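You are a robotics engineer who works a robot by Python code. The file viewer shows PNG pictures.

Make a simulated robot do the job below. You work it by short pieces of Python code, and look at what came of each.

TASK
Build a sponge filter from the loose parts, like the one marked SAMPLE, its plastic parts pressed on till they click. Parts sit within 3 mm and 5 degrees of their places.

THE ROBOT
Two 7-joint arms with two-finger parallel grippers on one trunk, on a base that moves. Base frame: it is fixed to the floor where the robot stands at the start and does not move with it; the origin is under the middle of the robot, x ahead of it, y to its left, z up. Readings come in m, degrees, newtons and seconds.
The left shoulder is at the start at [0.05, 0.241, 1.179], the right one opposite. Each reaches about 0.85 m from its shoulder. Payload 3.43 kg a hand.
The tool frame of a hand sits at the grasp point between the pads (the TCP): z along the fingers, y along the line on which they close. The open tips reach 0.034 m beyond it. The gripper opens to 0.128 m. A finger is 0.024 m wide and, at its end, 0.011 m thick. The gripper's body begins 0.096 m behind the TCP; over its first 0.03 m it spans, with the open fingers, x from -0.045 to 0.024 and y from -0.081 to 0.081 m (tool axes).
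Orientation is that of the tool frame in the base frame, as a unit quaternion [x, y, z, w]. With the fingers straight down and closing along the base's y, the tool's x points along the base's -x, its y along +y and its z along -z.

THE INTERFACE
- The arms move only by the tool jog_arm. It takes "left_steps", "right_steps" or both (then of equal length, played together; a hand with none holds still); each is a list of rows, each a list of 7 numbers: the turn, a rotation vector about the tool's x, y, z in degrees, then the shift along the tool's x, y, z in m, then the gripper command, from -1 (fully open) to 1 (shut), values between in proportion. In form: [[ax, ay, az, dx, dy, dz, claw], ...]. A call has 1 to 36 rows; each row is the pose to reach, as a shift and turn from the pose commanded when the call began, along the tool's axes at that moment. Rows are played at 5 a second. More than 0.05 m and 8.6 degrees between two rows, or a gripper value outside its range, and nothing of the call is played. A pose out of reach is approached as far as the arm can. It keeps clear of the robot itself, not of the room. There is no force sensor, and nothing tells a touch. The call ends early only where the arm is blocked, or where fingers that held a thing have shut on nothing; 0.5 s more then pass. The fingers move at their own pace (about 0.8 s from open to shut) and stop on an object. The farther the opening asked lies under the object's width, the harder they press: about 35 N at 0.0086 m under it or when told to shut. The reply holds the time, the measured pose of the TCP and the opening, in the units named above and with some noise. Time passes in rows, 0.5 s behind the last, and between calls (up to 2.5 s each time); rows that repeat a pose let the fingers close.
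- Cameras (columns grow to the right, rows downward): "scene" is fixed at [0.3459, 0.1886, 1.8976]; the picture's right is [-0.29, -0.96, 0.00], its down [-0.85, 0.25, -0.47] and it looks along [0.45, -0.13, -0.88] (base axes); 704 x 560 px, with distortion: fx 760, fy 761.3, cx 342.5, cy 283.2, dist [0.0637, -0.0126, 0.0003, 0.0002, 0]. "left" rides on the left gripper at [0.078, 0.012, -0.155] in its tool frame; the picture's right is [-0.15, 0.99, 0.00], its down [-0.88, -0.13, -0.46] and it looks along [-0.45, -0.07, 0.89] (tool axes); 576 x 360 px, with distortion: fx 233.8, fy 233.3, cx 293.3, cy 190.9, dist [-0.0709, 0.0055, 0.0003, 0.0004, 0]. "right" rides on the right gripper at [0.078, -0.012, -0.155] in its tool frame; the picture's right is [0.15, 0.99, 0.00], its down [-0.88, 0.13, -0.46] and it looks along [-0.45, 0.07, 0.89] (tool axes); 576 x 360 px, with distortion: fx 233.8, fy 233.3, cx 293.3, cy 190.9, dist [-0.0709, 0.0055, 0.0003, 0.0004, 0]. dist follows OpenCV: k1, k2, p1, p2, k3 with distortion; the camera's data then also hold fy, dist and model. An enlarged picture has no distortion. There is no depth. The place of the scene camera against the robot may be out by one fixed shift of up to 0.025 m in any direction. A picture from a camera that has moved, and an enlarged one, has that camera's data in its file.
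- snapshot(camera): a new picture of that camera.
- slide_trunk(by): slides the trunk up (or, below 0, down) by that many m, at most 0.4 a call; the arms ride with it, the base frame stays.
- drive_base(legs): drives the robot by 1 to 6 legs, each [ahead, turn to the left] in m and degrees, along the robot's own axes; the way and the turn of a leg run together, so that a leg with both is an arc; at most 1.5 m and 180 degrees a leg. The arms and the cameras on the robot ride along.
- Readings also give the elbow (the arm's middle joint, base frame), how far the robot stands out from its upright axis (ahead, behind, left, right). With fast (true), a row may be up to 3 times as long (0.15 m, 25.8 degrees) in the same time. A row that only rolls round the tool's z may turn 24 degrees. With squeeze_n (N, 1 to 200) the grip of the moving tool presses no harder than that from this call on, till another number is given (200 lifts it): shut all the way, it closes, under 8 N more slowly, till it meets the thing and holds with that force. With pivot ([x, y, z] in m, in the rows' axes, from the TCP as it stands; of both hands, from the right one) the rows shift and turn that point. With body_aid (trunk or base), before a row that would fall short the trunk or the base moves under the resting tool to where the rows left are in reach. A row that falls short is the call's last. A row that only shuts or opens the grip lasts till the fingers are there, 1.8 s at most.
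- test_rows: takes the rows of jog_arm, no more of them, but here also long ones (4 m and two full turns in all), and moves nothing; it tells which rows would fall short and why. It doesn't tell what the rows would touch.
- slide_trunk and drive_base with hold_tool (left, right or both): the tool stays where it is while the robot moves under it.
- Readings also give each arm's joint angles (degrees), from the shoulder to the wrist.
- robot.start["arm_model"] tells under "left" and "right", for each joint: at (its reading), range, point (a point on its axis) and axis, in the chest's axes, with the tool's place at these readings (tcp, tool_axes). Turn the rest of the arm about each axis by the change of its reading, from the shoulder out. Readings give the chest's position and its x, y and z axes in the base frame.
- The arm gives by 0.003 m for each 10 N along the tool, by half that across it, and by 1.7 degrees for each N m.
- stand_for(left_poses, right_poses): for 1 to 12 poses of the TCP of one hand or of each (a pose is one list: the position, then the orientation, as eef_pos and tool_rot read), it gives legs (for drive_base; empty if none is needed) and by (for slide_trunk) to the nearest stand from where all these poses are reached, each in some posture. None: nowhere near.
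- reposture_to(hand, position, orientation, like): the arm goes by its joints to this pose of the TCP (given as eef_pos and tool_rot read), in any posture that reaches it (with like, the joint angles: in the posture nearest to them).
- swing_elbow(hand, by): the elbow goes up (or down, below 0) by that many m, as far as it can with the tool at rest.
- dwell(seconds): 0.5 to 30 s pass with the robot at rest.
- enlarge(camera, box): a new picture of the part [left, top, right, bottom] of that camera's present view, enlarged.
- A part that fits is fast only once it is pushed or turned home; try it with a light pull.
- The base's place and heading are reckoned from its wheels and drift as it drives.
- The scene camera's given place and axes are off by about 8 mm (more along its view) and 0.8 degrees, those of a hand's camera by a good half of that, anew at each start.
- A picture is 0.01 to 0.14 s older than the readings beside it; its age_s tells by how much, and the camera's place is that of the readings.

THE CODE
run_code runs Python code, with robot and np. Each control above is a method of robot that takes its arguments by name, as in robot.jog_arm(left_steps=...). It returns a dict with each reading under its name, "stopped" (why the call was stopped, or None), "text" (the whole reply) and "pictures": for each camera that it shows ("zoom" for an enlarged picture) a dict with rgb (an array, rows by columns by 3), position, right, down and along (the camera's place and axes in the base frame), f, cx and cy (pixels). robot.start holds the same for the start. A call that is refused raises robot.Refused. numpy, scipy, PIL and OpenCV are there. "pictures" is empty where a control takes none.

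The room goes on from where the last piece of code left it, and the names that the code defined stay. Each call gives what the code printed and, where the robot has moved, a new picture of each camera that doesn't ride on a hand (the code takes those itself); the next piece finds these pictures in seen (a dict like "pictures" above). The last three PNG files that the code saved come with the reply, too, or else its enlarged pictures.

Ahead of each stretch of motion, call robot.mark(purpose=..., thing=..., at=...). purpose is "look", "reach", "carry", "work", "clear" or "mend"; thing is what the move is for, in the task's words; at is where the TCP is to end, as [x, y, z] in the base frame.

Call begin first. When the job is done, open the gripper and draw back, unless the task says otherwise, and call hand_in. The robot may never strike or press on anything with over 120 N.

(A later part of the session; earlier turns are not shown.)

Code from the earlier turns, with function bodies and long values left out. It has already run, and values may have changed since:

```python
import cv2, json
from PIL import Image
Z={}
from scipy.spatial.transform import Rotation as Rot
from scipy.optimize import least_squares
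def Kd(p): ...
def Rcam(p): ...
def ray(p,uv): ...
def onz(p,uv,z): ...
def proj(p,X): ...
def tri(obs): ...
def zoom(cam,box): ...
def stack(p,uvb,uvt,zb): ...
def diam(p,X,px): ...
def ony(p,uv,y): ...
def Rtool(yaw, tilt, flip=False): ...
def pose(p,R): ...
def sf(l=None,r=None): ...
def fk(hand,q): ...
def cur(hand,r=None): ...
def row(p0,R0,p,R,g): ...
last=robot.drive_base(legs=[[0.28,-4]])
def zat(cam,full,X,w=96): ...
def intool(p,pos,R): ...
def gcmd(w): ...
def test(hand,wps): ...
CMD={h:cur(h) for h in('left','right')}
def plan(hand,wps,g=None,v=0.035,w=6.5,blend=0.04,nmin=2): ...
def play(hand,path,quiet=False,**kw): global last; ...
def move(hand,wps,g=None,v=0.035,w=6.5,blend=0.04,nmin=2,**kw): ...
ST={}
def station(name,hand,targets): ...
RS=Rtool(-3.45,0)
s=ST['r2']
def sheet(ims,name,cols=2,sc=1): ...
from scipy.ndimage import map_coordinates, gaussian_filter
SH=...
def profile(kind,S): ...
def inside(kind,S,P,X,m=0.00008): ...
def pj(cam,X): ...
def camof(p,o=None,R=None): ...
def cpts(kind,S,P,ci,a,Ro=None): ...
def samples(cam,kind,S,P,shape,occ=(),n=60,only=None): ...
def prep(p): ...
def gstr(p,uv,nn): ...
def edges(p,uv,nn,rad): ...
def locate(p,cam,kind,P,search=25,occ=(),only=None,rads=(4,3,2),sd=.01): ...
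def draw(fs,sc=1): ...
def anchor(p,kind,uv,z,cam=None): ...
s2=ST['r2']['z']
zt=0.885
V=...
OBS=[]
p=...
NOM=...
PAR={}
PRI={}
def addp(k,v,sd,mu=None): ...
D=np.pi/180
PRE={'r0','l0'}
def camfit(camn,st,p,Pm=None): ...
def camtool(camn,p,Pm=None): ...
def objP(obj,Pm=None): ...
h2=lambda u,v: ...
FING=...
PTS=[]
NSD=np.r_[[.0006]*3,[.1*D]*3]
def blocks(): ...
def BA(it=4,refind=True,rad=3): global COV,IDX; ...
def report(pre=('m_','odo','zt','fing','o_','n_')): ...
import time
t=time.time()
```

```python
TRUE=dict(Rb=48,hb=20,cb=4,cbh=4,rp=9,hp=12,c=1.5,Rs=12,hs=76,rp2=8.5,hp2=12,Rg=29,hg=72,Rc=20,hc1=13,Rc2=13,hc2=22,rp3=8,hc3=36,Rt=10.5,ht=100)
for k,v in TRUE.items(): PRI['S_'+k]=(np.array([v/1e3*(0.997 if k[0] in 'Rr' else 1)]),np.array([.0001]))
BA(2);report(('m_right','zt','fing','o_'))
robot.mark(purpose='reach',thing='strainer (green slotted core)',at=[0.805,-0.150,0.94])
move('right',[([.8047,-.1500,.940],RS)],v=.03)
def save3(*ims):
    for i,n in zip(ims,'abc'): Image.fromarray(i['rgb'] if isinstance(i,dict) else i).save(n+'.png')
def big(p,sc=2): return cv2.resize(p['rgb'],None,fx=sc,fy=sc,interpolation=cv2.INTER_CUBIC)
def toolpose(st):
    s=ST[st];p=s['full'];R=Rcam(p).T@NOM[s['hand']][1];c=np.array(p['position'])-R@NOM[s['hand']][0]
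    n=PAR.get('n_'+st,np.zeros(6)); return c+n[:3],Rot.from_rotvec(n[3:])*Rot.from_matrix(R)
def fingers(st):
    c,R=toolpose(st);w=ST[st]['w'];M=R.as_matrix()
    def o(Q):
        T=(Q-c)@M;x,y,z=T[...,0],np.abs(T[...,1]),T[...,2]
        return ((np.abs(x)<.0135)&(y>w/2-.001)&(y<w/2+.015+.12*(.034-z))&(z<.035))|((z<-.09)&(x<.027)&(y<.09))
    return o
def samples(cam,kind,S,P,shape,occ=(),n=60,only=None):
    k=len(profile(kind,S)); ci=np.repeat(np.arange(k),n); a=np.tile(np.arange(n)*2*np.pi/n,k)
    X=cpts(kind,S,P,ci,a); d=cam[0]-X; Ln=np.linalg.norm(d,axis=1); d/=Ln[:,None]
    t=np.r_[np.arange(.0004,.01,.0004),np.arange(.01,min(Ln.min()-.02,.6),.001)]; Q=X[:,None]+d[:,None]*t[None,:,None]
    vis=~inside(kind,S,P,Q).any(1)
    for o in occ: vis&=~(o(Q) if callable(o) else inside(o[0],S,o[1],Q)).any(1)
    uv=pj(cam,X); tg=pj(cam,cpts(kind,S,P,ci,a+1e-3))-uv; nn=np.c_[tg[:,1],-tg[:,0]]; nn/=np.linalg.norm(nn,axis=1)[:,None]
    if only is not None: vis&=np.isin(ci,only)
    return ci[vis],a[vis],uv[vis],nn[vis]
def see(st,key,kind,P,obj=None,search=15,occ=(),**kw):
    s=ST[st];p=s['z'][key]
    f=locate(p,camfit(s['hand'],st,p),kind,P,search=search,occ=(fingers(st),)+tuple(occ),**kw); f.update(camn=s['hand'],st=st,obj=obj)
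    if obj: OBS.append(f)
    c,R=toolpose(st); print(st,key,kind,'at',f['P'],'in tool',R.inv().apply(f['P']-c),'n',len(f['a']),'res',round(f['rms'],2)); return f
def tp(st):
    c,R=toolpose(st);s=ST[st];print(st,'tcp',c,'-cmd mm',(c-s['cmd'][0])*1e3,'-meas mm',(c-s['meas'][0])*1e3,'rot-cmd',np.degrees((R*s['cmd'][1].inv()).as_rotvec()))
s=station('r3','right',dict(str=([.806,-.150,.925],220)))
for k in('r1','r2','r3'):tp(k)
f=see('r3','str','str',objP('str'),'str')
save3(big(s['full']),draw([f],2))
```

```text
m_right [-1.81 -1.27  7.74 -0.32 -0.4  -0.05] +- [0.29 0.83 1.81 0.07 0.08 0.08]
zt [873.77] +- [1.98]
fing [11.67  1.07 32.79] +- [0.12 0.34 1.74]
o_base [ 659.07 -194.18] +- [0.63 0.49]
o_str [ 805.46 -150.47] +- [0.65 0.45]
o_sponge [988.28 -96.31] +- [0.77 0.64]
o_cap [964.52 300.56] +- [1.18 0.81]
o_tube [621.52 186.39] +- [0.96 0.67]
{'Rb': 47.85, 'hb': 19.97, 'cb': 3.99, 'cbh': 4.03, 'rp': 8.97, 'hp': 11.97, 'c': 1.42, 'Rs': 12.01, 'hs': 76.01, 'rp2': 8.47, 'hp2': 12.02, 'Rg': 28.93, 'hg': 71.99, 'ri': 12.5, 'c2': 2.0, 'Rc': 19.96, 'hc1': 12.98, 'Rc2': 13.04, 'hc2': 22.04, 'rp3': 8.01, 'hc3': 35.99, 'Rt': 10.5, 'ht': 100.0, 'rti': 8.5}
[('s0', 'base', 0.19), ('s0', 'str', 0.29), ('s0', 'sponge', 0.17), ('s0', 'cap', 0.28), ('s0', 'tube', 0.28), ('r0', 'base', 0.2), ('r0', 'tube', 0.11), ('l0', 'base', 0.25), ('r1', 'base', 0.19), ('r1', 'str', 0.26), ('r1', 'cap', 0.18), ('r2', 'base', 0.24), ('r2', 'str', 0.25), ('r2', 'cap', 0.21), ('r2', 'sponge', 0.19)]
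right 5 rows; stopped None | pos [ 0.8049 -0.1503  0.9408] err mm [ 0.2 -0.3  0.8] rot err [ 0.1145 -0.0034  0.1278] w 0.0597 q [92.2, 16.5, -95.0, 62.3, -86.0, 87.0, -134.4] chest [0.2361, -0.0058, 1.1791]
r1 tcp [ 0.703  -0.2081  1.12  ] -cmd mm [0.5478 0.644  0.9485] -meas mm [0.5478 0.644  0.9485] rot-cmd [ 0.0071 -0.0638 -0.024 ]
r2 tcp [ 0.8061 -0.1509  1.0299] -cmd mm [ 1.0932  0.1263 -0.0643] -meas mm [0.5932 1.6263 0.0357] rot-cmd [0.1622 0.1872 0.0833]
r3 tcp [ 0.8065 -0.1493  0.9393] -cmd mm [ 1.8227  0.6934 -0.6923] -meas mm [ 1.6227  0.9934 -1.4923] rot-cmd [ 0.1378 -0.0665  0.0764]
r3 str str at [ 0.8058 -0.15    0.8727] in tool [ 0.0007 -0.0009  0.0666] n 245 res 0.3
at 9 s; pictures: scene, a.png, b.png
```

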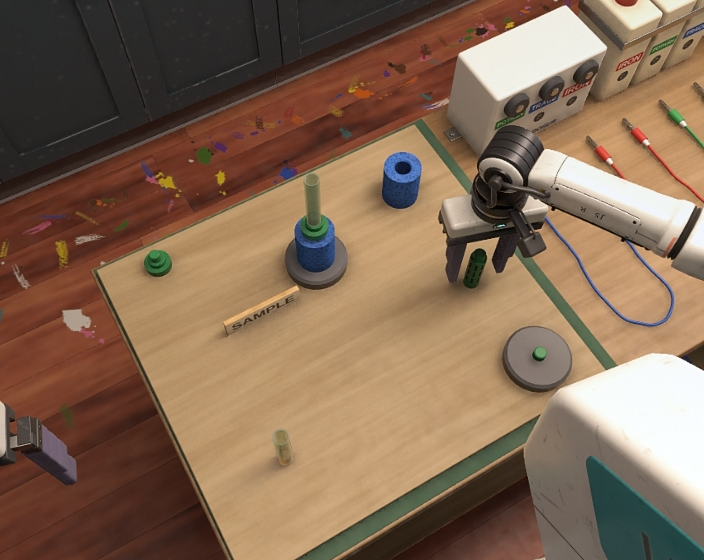

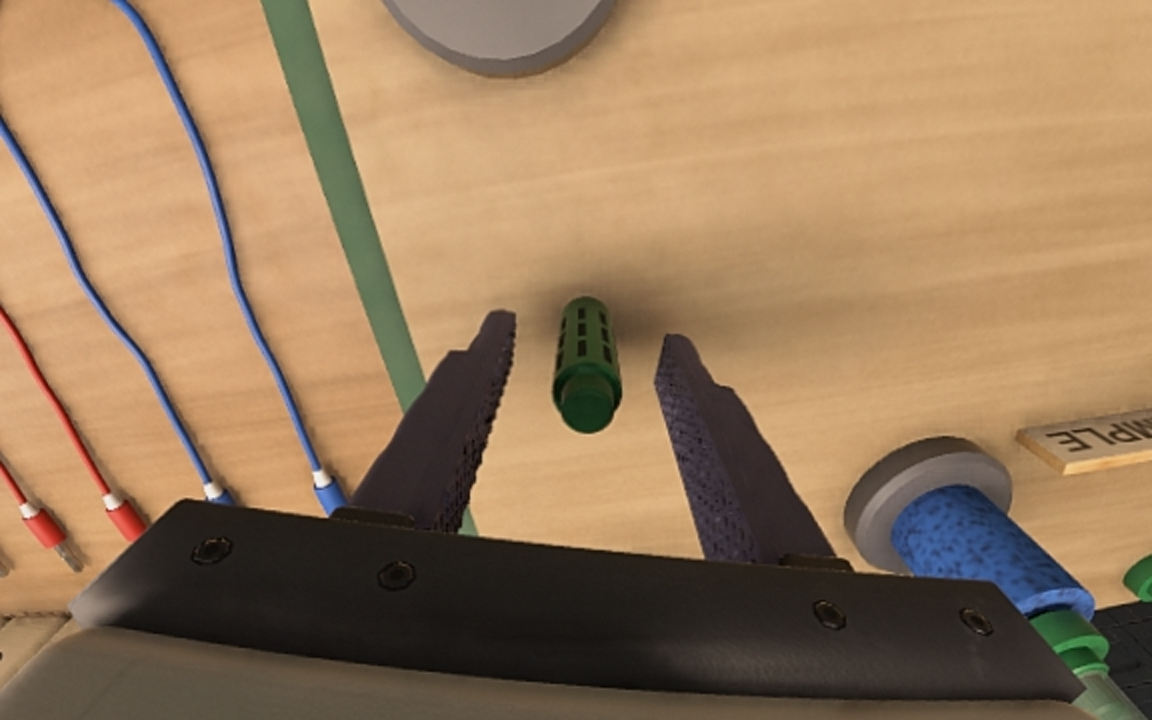

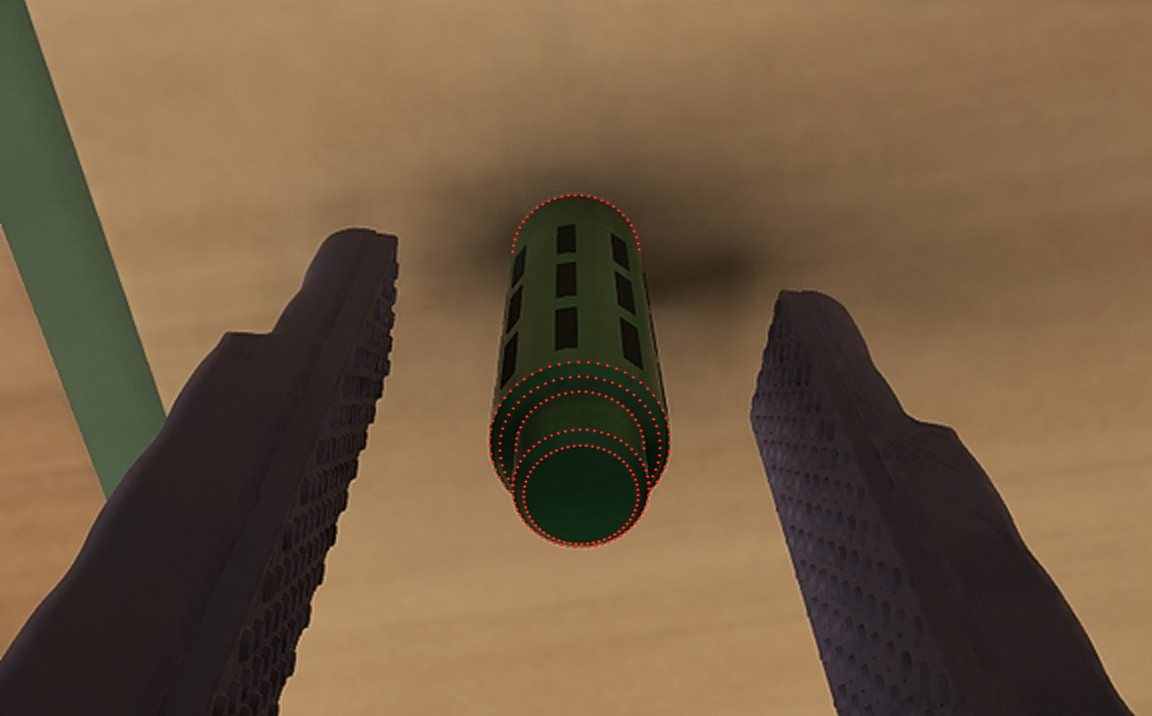

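```python
s=ST['r3']; s['z']['base']=zoom('right',[170,0,330,100]); s['z']['sample']=zoom('right',[400,205,576,315]); s['z']['f']=zoom('right',[235,130,355,205])
f1=see('r3','base','base',objP('base'),'base',search=6)
cs=camfit('scene','s0',Z['sample'])
def onzc(cam,uv,z):
    o,R,f,cx,cy=cam;v=R.T@np.array([(uv[0]-cx)/f,(uv[1]-cy)/f,1]);return o+v*(z-o[2])/v[2]
PS=onzc(cs,(318,77),PAR['zt'][0]+.218)-[0,0,.218];print(PS)
oc=[('sponge',PS+[0,0,.02]),('cap',PS+[0,0,.096]),('tube',PS+[0,0,.118])]
f=locate(Z['sample'],cs,'disc',PS,search=9,occ=oc);f.update(camn='scene',st='s0',obj='smp');OBS.append(f)
f2=see('r2','sample','disc',PS,'smp',search=6,occ=oc);f3=see('r3','sample','disc',PS,'smp',search=6,occ=oc)
addp('o_sp@smp',.02,1);addp('o_cap@smp',.096,1);addp('o_tube@smp',.118,1)
f4=see('r2','sample','sponge',PS+[0,0,.02],'sp@smp',search=6,occ=oc[1:]);f5=see('r2','sample','cap',PS+[0,0,.096],'cap@smp',search=6,occ=oc[2:])
f6=see('r2','sample2','tube',PS+[0,0,.118],'tube@smp',search=6,only=[1])
BA(3);report()
robot.mark(purpose='reach',thing='strainer (green slotted core)',at=[0.805,-0.150,0.94])
p=CMD['right'][0]+[0,-.0004,0]
play('right',[(p,RS,gcmd(.032)),(p,RS,1.)])
```

```text
r3 base base at [ 0.6596 -0.1937  0.873 ] in tool [ 0.1441 -0.0531  0.066 ] n 55 res 0.38
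[0.9036 0.0664 0.8738]
r2 sample disc at [0.9033 0.0663 0.8741] in tool [-0.0848  0.222   0.1561] n 88 res 0.14
r3 sample disc at [0.9036 0.0668 0.873 ] in tool [-0.0841  0.2213  0.0669] n 75 res 0.12
r2 sample sponge at [0.9034 0.0664 0.894 ] in tool [-0.0848  0.2222  0.1362] n 61 res 0.12
r2 sample cap at [0.903  0.0658 0.9709] in tool [-0.0842  0.2219  0.0594] n 117 res 0.17
code15:53: RuntimeWarning: Mean of empty slice.
  zc=((cpts(kind,SH,P,ci,a)-cam[0])@cam[1][2]).mean(); P=P+cam[1][:2].T@d*zc/cam[2]
numpy/_core/_methods.py:144: RuntimeWarning: invalid value encountered in scalar divide
  ret = ret.dtype.type(ret / rcount)
Traceback (most recent call last):
  File "code18", line 13, in <module>
    f6=see('r2','sample2','tube',PS+[0,0,.118],'tube@smp',search=6,only=[1])
  File "code17", line 30, in see
    f=locate(p,camfit(s['hand'],st,p),kind,P,search=search,occ=(fingers(st),)+tuple(occ),**kw); f.update(camn=s['hand'],st=st,obj=obj)
  File "code15", line 56, in locate
    ci,a,uv,nn=samples(cam,kind,SH,P,None,occ,60,only); e,ok=edges(p,uv,nn,rad); ci,a,e,nn=ci[ok],a[ok],e[ok],nn[ok]
               ~~~~~~~^^^^^^^^^^^^^^^^^^^^^^^^^^^^^^^^
  File "code17", line 22, in samples
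    t=np.r_[np.arange(.0004,.01,.0004),np.arange(.01,min(Ln.min()-.02,.6),.001)]; Q=X[:,None]+d[:,None]*t[None,:,None]
                                       ~~~~~~~~~^^^^^^^^^^^^^^^^^^^^^^^^^^^^^^^
ValueError: arange: cannot compute length
at 9 s; pictures: 089_zoom.png, 090_zoom.png, 091_zoom.png
```

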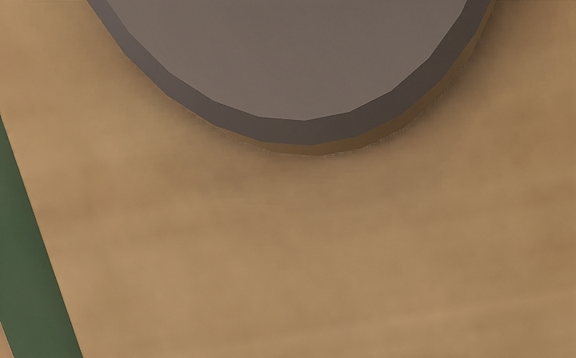

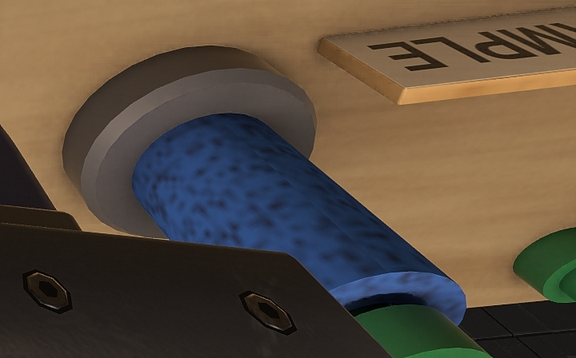

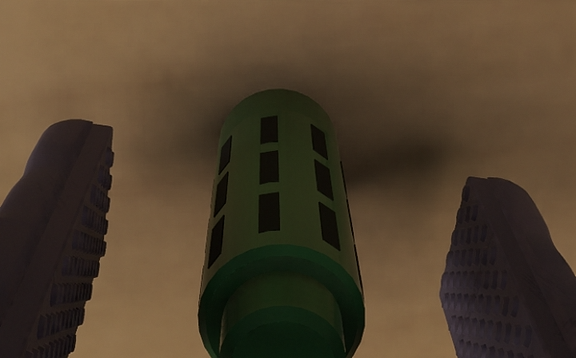

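```python
p=ST['r2']['z']['sample2']
f=locate(p,camfit('right','r2',p),'tube',PS+[0,0,.118],search=6,only=[1]);f.update(camn='right',st='r2',obj='tube@smp');OBS.append(f);print(f['P'],f['rms'])
for kind,obj,dz,o,only in(('sponge','sp@smp',.02,oc[1:],None),('cap','cap@smp',.096,oc[2:],None),('tube','tube@smp',.118,(),[1])):
    f=locate(Z['sample'],cs,kind,PS+[0,0,dz],search=4,occ=o,only=only);f.update(camn='scene',st='s0',obj=obj);OBS.append(f)
BA(3);report()
robot.mark(purpose='reach',thing='strainer (green slotted core)',at=[0.805,-0.150,0.94])
p=CMD['right'][0]+[0,-.0004,0]
play('right',[(p,RS,gcmd(.032)),(p,RS,1.)])
s=station('r4','right',dict(str=([.806,-.150,.925],220)));tp('r4')
f=see('r4','str','str',objP('str'))
save3(draw([f],2))
if 0.018<last['right_width']<0.026:
    B=objP('base'); d=B-f['P']; tgt=CMD['right'][0]+[d[0],d[1],.041]
    robot.mark(purpose='carry',thing='strainer, onto the peg of the base',at=[float(x) for x in tgt])
    move('right',[(CMD['right'][0]+[0,0,.055],RS),(tgt+[0,0,.018],RS),(tgt,RS)],blend=.03)
    s=station('r5','right',dict(str=(B+[0,0,.06],260)));tp('r5')
    fa=see('r5','str','str',B+[0,0,.041]); fb=see('r5','str','base',B,'base',occ=[('str',fa['P'])])
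    print('strainer-base',fa['P']-fb['P'])
    save3(draw([f],2),draw([fa,fb],2),big(s['full']))
```

```text
[0.9083 0.0735 0.9901] 0.321925071956888
m_scene [ 1.01  3.55 -3.89  0.44  0.16  0.49] +- [1.26 1.18 2.03 0.04 0.06 0.09]
m_left [ 0.54  1.26 -5.64  0.69  0.21  0.28] +- [2.23 2.44 3.41 0.22 0.2  0.25]
m_right [-1.79 -1.16  7.72 -0.35 -0.4  -0.04] +- [0.26 0.82 1.81 0.06 0.07 0.08]
odo [ 0.87  0.35 -1.28] +- [0.87 1.53 2.08]
zt [873.4] +- [1.97]
fing [11.66  1.07 32.76] +- [0.12 0.34 1.74]
o_base [ 659.18 -194.04] +- [0.58 0.43]
o_str [ 805.6  -150.29] +- [0.59 0.37]
o_sponge [988.43 -96.07] +- [0.68 0.54]
o_cap [964.54 300.84] +- [1.08 0.71]
o_tube [621.52 186.55] +- [0.88 0.6 ]
n_r0 [ 0.   -0.01 -0.5  -0.05  0.02 -0.01] +- [0.59 0.59 0.42 0.07 0.08 0.1 ]
n_l0 [ 0.01  0.02  0.1  -0.02 -0.03  0.01] +- [0.6  0.59 0.6  0.1  0.1  0.1 ]
n_r1 [ 0.53  0.01 -0.7   0.03  0.03  0.01] +- [0.39 0.38 0.35 0.06 0.07 0.06]
n_r2 [-0.25  0.31  0.34  0.08 -0.06  0.  ] +- [0.36 0.36 0.33 0.06 0.06 0.06]
o_sp@smp [20.07] +- [0.18]
o_cap@smp [96.48] +- [0.16]
o_tube@smp [118.87] +- [0.23]
n_r3 [-0.28 -0.32  0.76 -0.    0.03 -0.02] +- [0.36 0.36 0.35 0.06 0.07 0.06]
o_smp [903.65  66.85] +- [0.75 0.51]
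{'Rb': 47.87, 'hb': 19.97, 'cb': 3.99, 'cbh': 4.03, 'rp': 8.96, 'hp': 11.97, 'c': 1.4, 'Rs': 12.02, 'hs': 76.01, 'rp2': 8.46, 'hp2': 12.02, 'Rg': 28.93, 'hg': 72.0, 'ri': 12.5, 'c2': 2.0, 'Rc': 19.96, 'hc1': 12.98, 'Rc2': 13.02, 'hc2': 22.07, 'rp3': 8.01, 'hc3': 36.0, 'Rt': 10.49, 'ht': 100.01, 'rti': 8.5}
[('s0', 'base', 0.21), ('s0', 'str', 0.34), ('s0', 'sponge', 0.17), ('s0', 'cap', 0.32), ('s0', 'tube', 0.26), ('r0', 'base', 0.21), ('r0', 'tube', 0.11), ('l0', 'base', 0.24), ('r1', 'base', 0.21), ('r1', 'str', 0.28), ('r1', 'cap', 0.19), ('r2', 'base', 0.27), ('r2', 'str', 0.28), ('r2', 'cap', 0.2), ('r2', 'sponge', 0.17), ('r3', 'str', 0.32), ('r3', 'base', 0.32), ('s0', 'smp', 0.22), ('r2', 'smp', 0.22), ('r3', 'smp', 0.14), ('r2', 'sp@smp', 0.15), ('r2', 'cap@smp', 0.26), ('r2', 'tube@smp', 0.14), ('s0', 'sp@smp', 0.18), ('s0', 'cap@smp', 0.26), ('s0', 'tube@smp', 0.13)]
right 2 rows; stopped None | pos [ 0.8059 -0.1512  0.9413] err mm [ 1.2 -0.8  1.3] rot err [ 0.1145 -0.0034  0.1278] w 0.0226 q [92.3, 16.6, -94.9, 62.3, -86.0, 87.1, -134.4] chest [0.2361, -0.0058, 1.179]
r4 tcp [ 0.8064 -0.1508  0.9417] -cmd mm [ 1.6687 -0.3879  1.7265] -meas mm [0.4687 0.4121 0.4265] rot-cmd [ 0.1589 -0.0051 -0.0255]
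r4 str str at [ 0.8056 -0.1509  0.8743] in tool [ 0.0007 -0.0004  0.0675] n 205 res 0.33
right 8 rows; stopped None | pos [ 0.6582 -0.1913  0.9801] err mm [-0.0337  2.2084 -0.9   ] rot err [ 0.1145 -0.0034  0.1278] w 0.0222 q [98.4, 40.6, -93.4, 107.5, -83.3, 89.9, -113.3] chest [0.2362, -0.0058, 1.179]
r5 tcp [ 0.6609 -0.1902  0.9829] -cmd mm [2.7088 3.3243 1.9141] -meas mm [2.7425 1.1159 2.8141] rot-cmd [ 0.1875 -0.0668 -0.0793]
r5 str str at [ 0.66   -0.1904  0.9158] in tool [ 0.001  -0.0005  0.0671] n 197 res 0.35
r5 str base at [ 0.6608 -0.1932  0.8752] in tool [ 0.     -0.0034  0.1077] n 125 res 0.17
strainer-base [-0.0009  0.0028  0.0406]
at 12 s; pictures: scene, a.png, b.png, c.png
```

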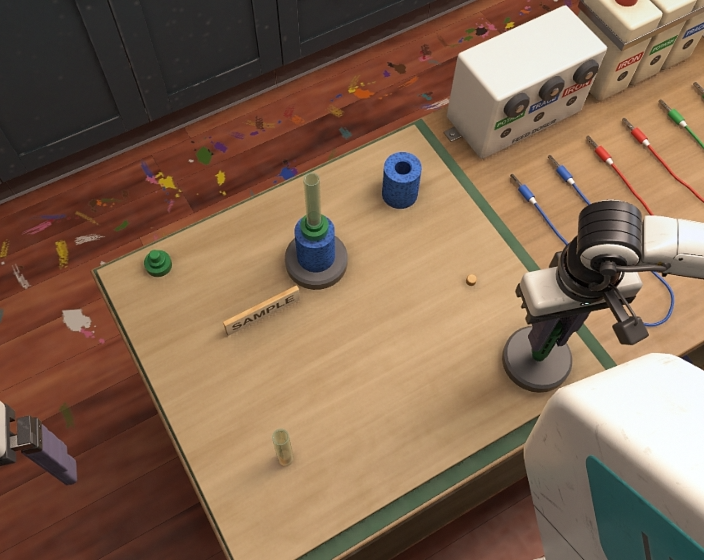

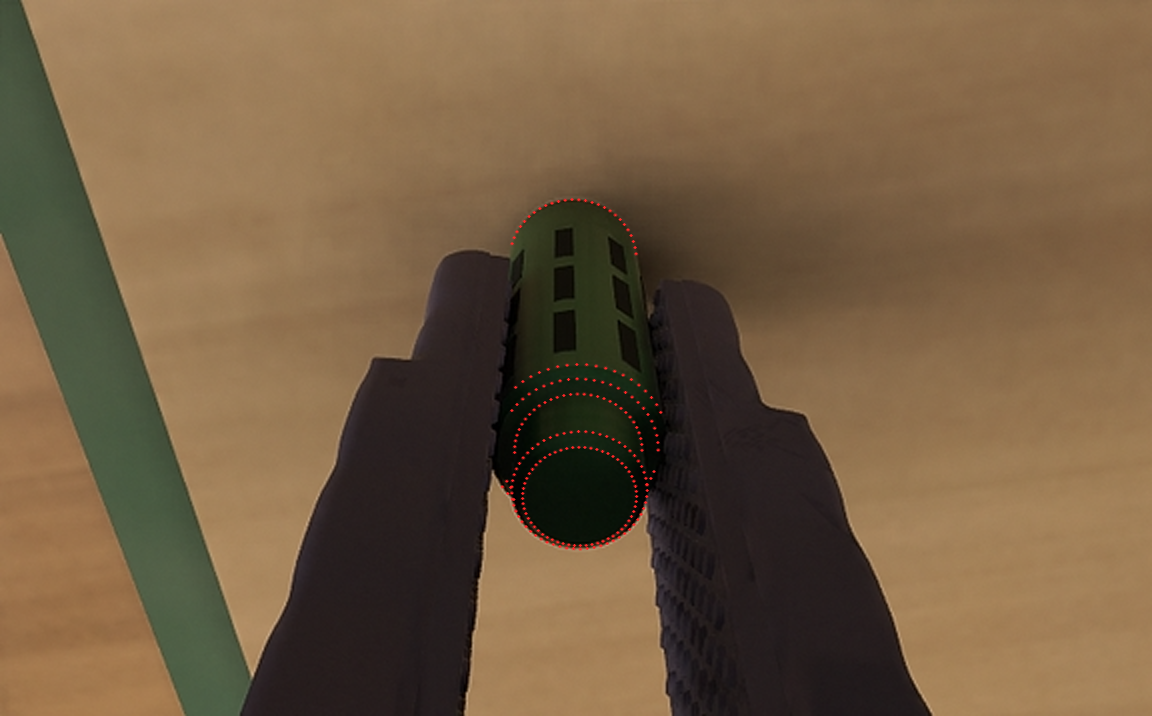

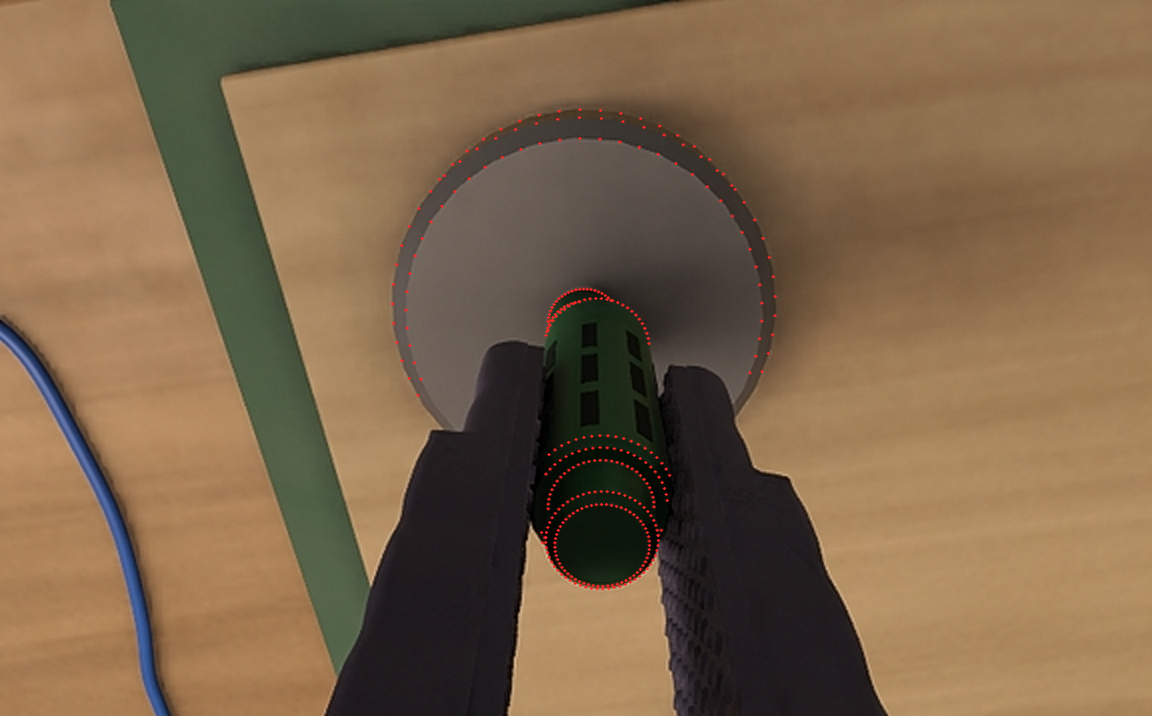

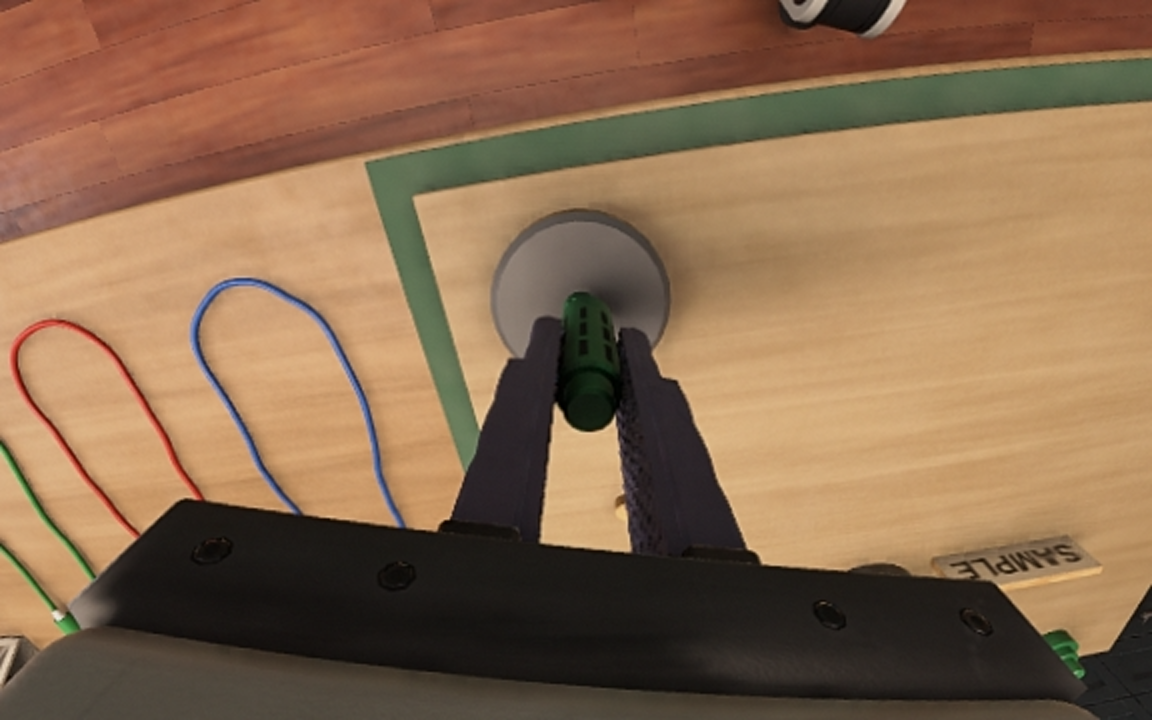

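```python
def tiltfit(f,sd=2.):
    p,cam,kind=f['p'],f['cam'],f['kind']; x=np.r_[f['P']*1e3,0,0]
    ci0,a0,_,nn0=samples(cam,kind,SH,f['P'],None,f['occ'],90,f['only'])
    RR=lambda x:cv2.Rodrigues(np.r_[x[3:]*D,0])[0]
    for rad in(3,2,1.5):
        e,ok=edges(p,pj(cam,cpts(kind,SH,x[:3]/1e3,ci0,a0,RR(x))),nn0,rad);ci,a,e,nn=ci0[ok],a0[ok],e[ok],nn0[ok]
        r=least_squares(lambda x:np.r_[((pj(cam,cpts(kind,SH,x[:3]/1e3,ci,a,RR(x)))-e)*nn).sum(1),x[3:]/sd],x,loss='soft_l1',f_scale=.5);x=r.x
    print('  tiltfit',kind,x[:3],'tilt deg',x[3:],'res',np.median(np.abs(r.fun)).round(2)); return x[:3]/1e3,x[3:]
NSD=np.r_[[.001]*3,[.1*D]*3]
for k in PAR:
    if k.startswith('n_'): PRI[k]=(np.zeros(6),NSD)
s=station('r6','right',dict(str=(B+[0,0,.06],200)));tp('r6')
fa=see('r6','str','str',B+[0,0,.041]); fb=see('r6','str','base',B,'base',occ=[('str',fa['P'])])
Pa,ta=tiltfit(fa);tiltfit(fb)
print(fa['P']-fb['P'],Pa-fb['P'])
zs=zoom('scene',[480,310,590,400]);cs=camfit('scene','s0',zs)
ga=dict(p=zs,cam=cs,kind='str',P=objP('base')+Pa-fb['P'],occ=(fingers('r6'),),only=[0]);gb=dict(p=zs,cam=cs,kind='base',P=objP('base'),occ=(('str',ga['P']),),only=None)
save3(draw([fa,fb],2),draw([ga,gb],2),big(s['z']['str']))
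```

```text
r6 tcp [ 0.6609 -0.1902  0.9829] -cmd mm [2.7088 3.3243 1.9141] -meas mm [2.7425 1.1159 2.8141] rot-cmd [ 0.1875 -0.0668 -0.0793]
r6 str str at [ 0.6603 -0.1903  0.9153] in tool [ 0.0007 -0.0004  0.0677] n 198 res 0.35
r6 str base at [ 0.6609 -0.1932  0.8752] in tool [-0.0001 -0.0033  0.1077] n 126 res 0.15
  tiltfit str [ 660.3397 -190.2071  914.953 ] tilt deg [0.0812 0.0625] res 0.28
  tiltfit base [ 660.9692 -193.1555  875.2147] tilt deg [-0.0071 -0.159 ] res 0.15
[-0.0006  0.0028  0.0401] [-0.0006  0.003   0.0398]
at 12 s; pictures: a.png, b.png, c.png
```

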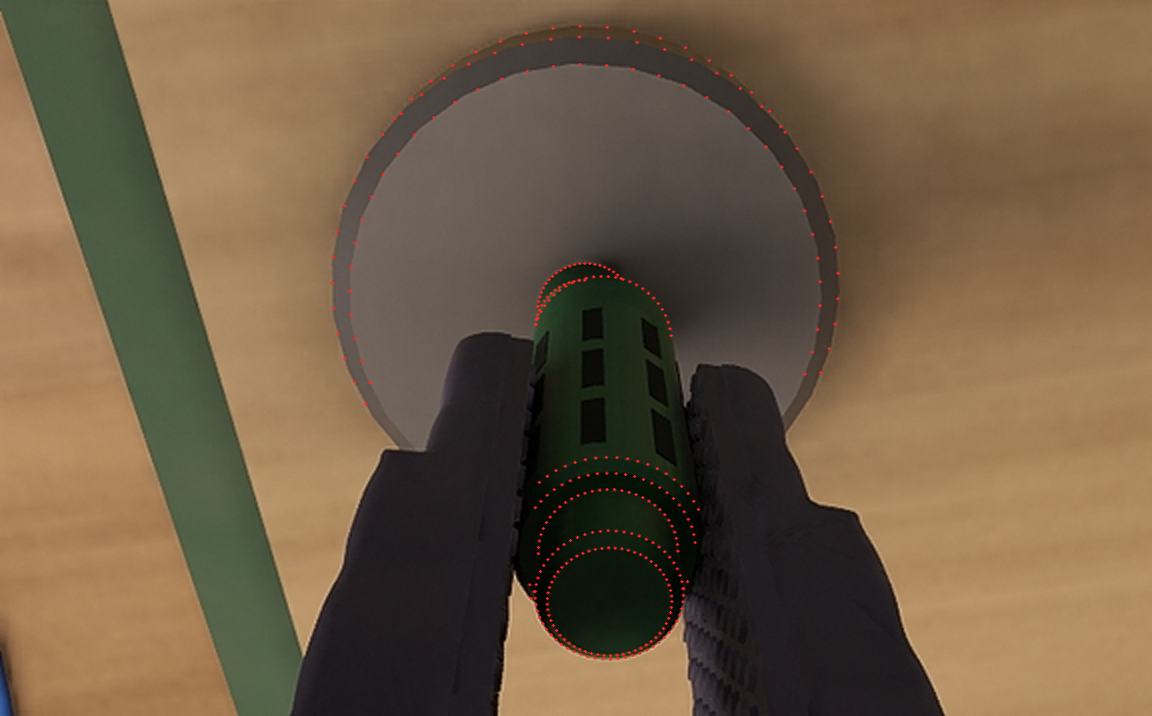

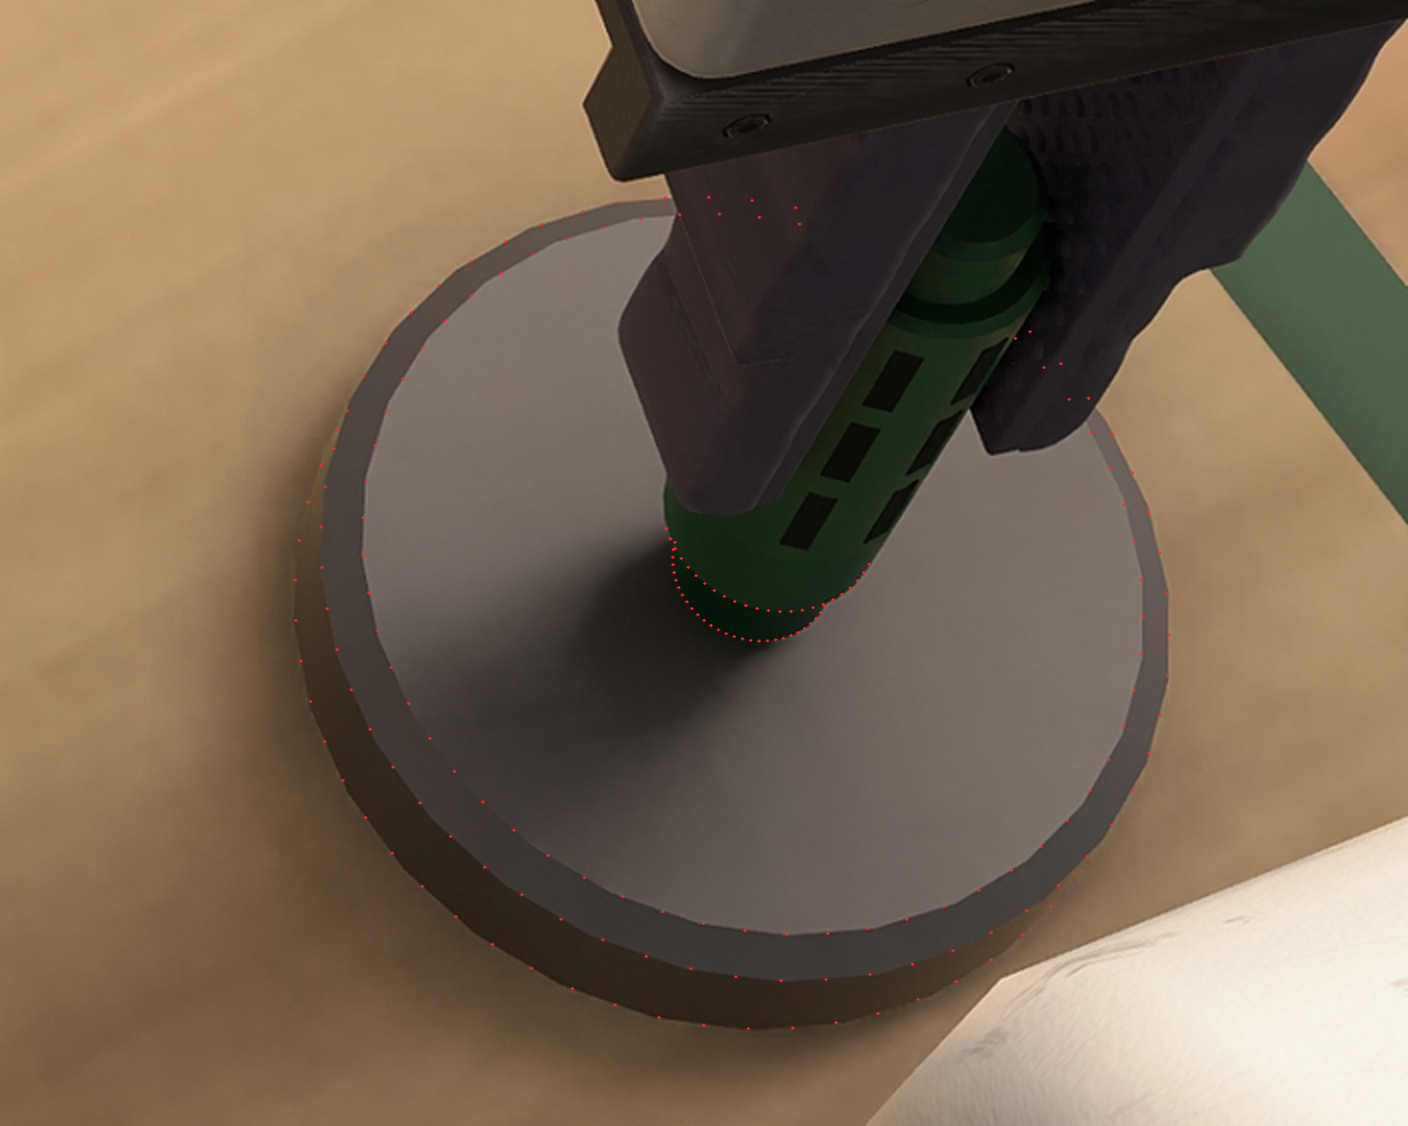

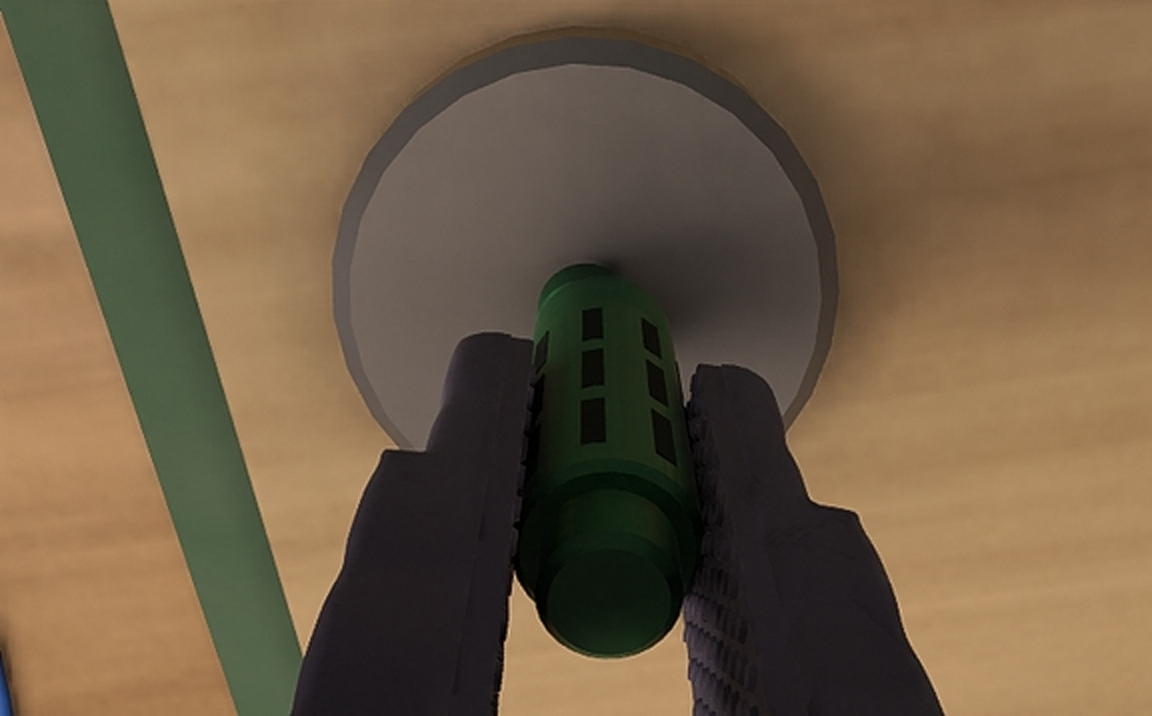

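```python
tgt=CMD['right'][0]+[.0006,-.0029,-.0068]
robot.mark(purpose='carry',thing='strainer, onto the peg of the base',at=[float(x) for x in tgt])
move('right',[(tgt,RS)])
def chk_str(name,dz,obj=None):
    s=station(name,'right',dict(str=(B+[0,0,.055],200)));tp(name)
    c,R=toolpose(name)
    fa=see(name,'str','str',c+R.apply([.0007,-.0004,dz])); fb=see(name,'str','base',B,obj,occ=[('str',fa['P'])],only=[0,1,2])
    Pa,ta=tiltfit(fa);print('strainer-base mm',(fa['P']-fb['P'])*1e3,(Pa-fb['P'])*1e3)
    zs=zoom('scene',[480,310,590,400]);cs=camfit('scene','s0',zs)
    gb=locate(zs,cs,'base',objP('base'),search=12,occ=(('str',fa['P']),fingers(name)),only=[0,1,2]);print('scene base shift',(gb['P']-objP('base'))*1e3,'px',pj(cs,gb['P'])-pj(cs,objP('base')))
    save3(draw([fa,fb],2),zs); return fa,fb
fa,fb=chk_str('r7',.0677,'base')
```

```text
right 2 rows; stopped None | pos [ 0.6591 -0.1957  0.9732] err mm [ 0.2663  0.7084 -1.    ] rot err [ 0.1145 -0.0034  0.1278] w 0.0222 q [97.7, 41.3, -93.8, 107.7, -84.1, 89.3, -113.8] chest [0.2362, -0.0057, 1.179]
r7 tcp [ 0.6605 -0.1948  0.9737] -cmd mm [ 1.6294  1.6152 -0.5302] -meas mm [1.3631 0.9068 0.4698] rot-cmd [ 0.0937 -0.1161  0.0273]
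r7 str str at [ 0.6598 -0.1949  0.906 ] in tool [ 0.0008 -0.0003  0.0677] n 203 res 0.29
r7 str base at [ 0.6596 -0.1937  0.8729] in tool [0.0011 0.0009 0.1008] n 91 res 0.24
  tiltfit str [ 659.8789 -194.9213  905.7862] tilt deg [-0.0059  0.0285] res 0.26
strainer-base mm [ 0.2446 -1.2179 33.0642] [ 0.2925 -1.2242 32.8744]
scene base shift [-0.0752  0.1423  0.371 ] px [-0.0831 -0.1512]
at 13 s; pictures: scene, a.png, b.png
```

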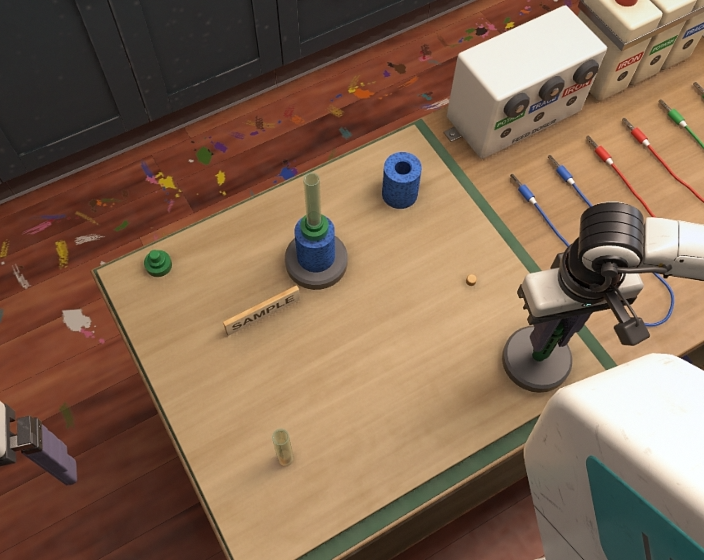

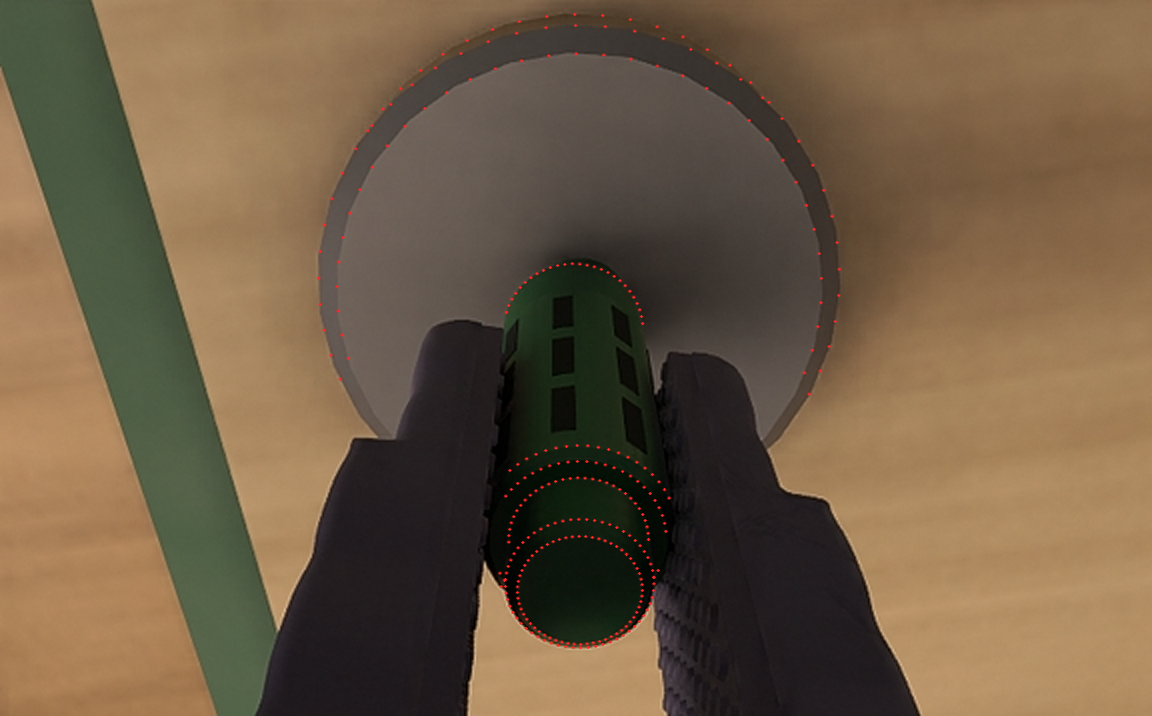

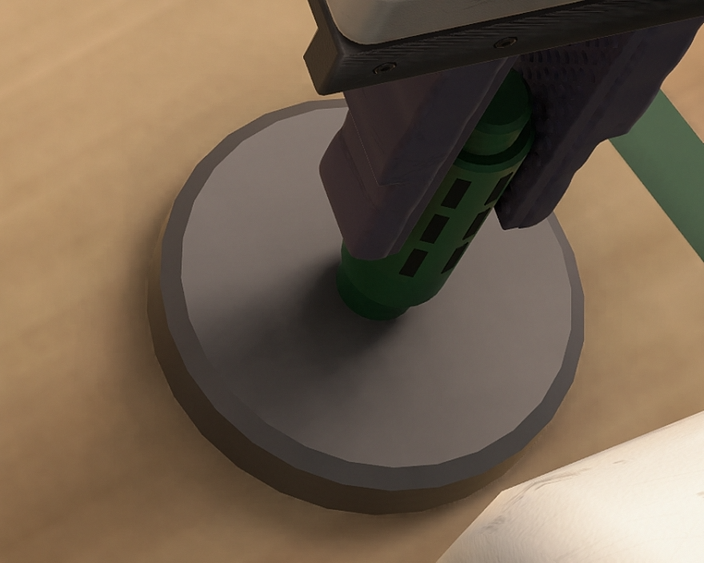

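```python
p=CMD['right'][0]+[-.0001,.0007,0]; SEAT=p-[0,0,.013]
robot.mark(purpose='work',thing='strainer, pressed on the base till it clicks',at=[float(x) for x in SEAT])
play('right',[(p-[0,0,d/1e3],RS,1.) for d in(1.5,4,7,10,13,16,19,21)])
fa,fb=chk_str('r8',.0677)
```

```text
right 8 rows; stopped None | pos [ 0.6599 -0.1947  0.9604] err mm [1.1663 1.0084 7.2   ] rot err [ 0.1145 -0.0034  0.0133] w 0.0222 q [96.2, 41.2, -94.5, 107.8, -85.7, 88.0, -113.6] chest [0.2356, -0.0062, 1.1794]
r8 tcp [ 0.6594 -0.1936  0.9617] -cmd mm [0.6895 2.0628 8.5023] -meas mm [-0.4768  1.0544  1.3023] rot-cmd [ 0.1385 -0.1358 -0.0269]
r8 str str at [ 0.6588 -0.1938  0.8939] in tool [ 0.0007 -0.0004  0.0678] n 202 res 0.28
r8 str base at [ 0.6588 -0.1938  0.8739] in tool [ 0.0008 -0.0004  0.0878] n 81 res 0.25
  tiltfit str [ 658.8949 -193.7695  893.8481] tilt deg [ 0.0217 -0.0185] res 0.25
strainer-base mm [ 0.0373 -0.0197 20.002 ] [ 0.0898  0.0103 19.9275]
scene base shift [-0.1733  0.0077  0.5852] px [ 0.8357 -0.2691]
at 15 s; pictures: scene, a.png, b.png
```

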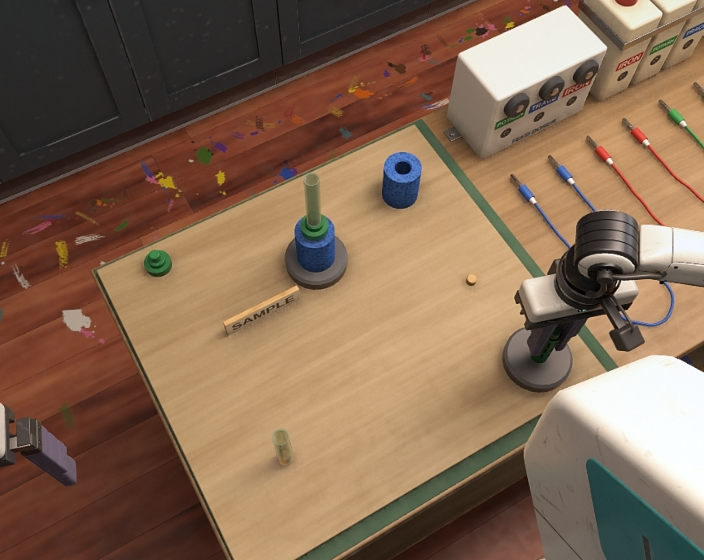

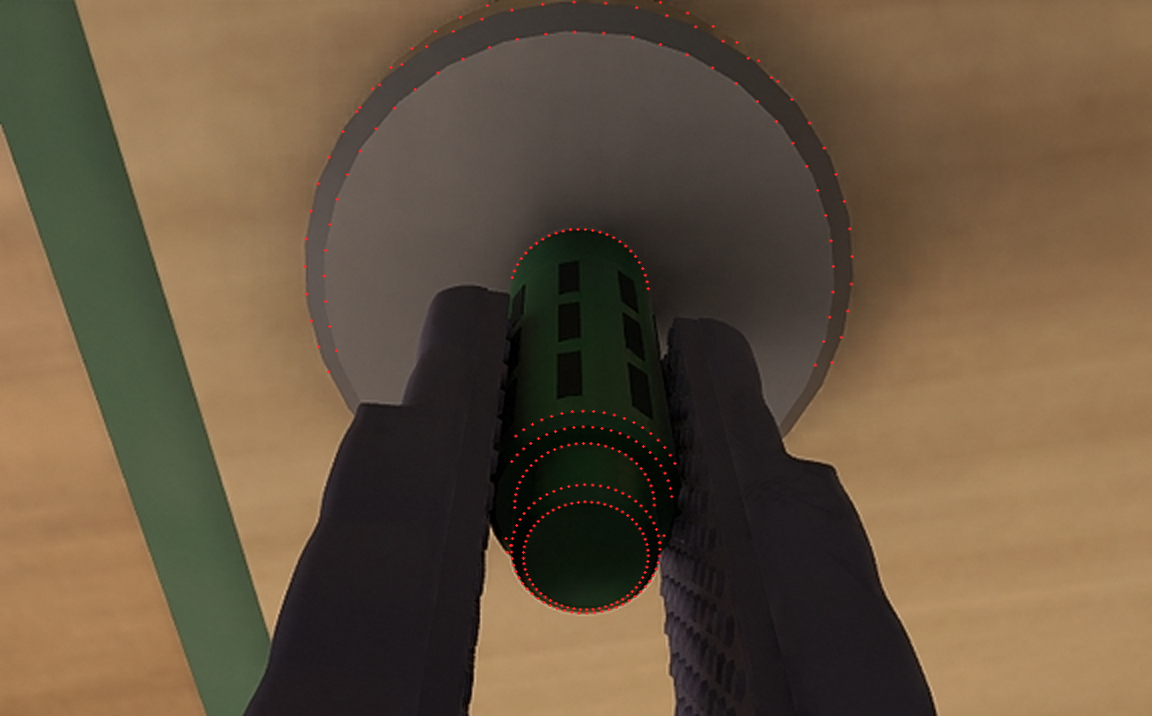

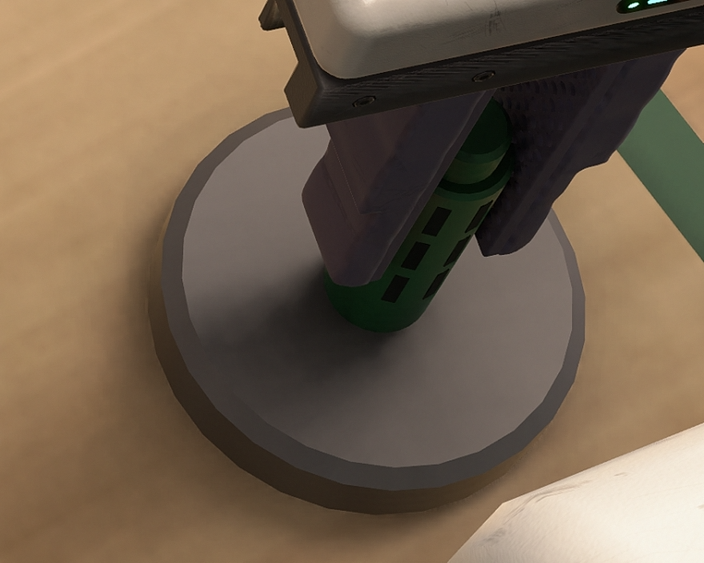

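```python
robot.mark(purpose='work',thing='strainer, light pull to check the click',at=[float(x) for x in SEAT+[0,0,.004]])
play('right',[(SEAT+[0,0,d/1e3],RS,1.) for d in(-3,1,4)])
fa,fb=chk_str('r9',.0677)
```

```text
right 3 rows; stopped None | pos [ 0.6585 -0.1957  0.9647] err mm [-0.2337  0.0084 -0.5   ] rot err [ 0.1145 -0.0034  0.0133] w 0.0222 q [96.5, 41.4, -94.1, 107.9, -85.2, 88.7, -113.7] chest [0.2368, -0.0059, 1.1794]
r9 tcp [ 0.6595 -0.1956  0.9655] -cmd mm [0.7581 0.0768 0.3361] -meas mm [0.9918 0.0684 0.8361] rot-cmd [ 0.1157 -0.0161  0.0287]
r9 str str at [ 0.6587 -0.1958  0.8982] in tool [ 0.0008 -0.0003  0.0674] n 201 res 0.3
r9 str base at [ 0.6587 -0.1957  0.8778] in tool [ 0.0008 -0.0003  0.0877] n 82 res 0.23
  tiltfit str [ 658.7896 -195.7414  897.7719] tilt deg [0.0201 0.1066] res 0.22
strainer-base mm [ 0.0103 -0.0575 20.3982] [ 0.0619 -0.0031 19.9862]
scene base shift [-0.7271 -1.5572  3.7733] px [11.2339 -5.071 ]
at 16 s; pictures: scene, a.png, b.png
```

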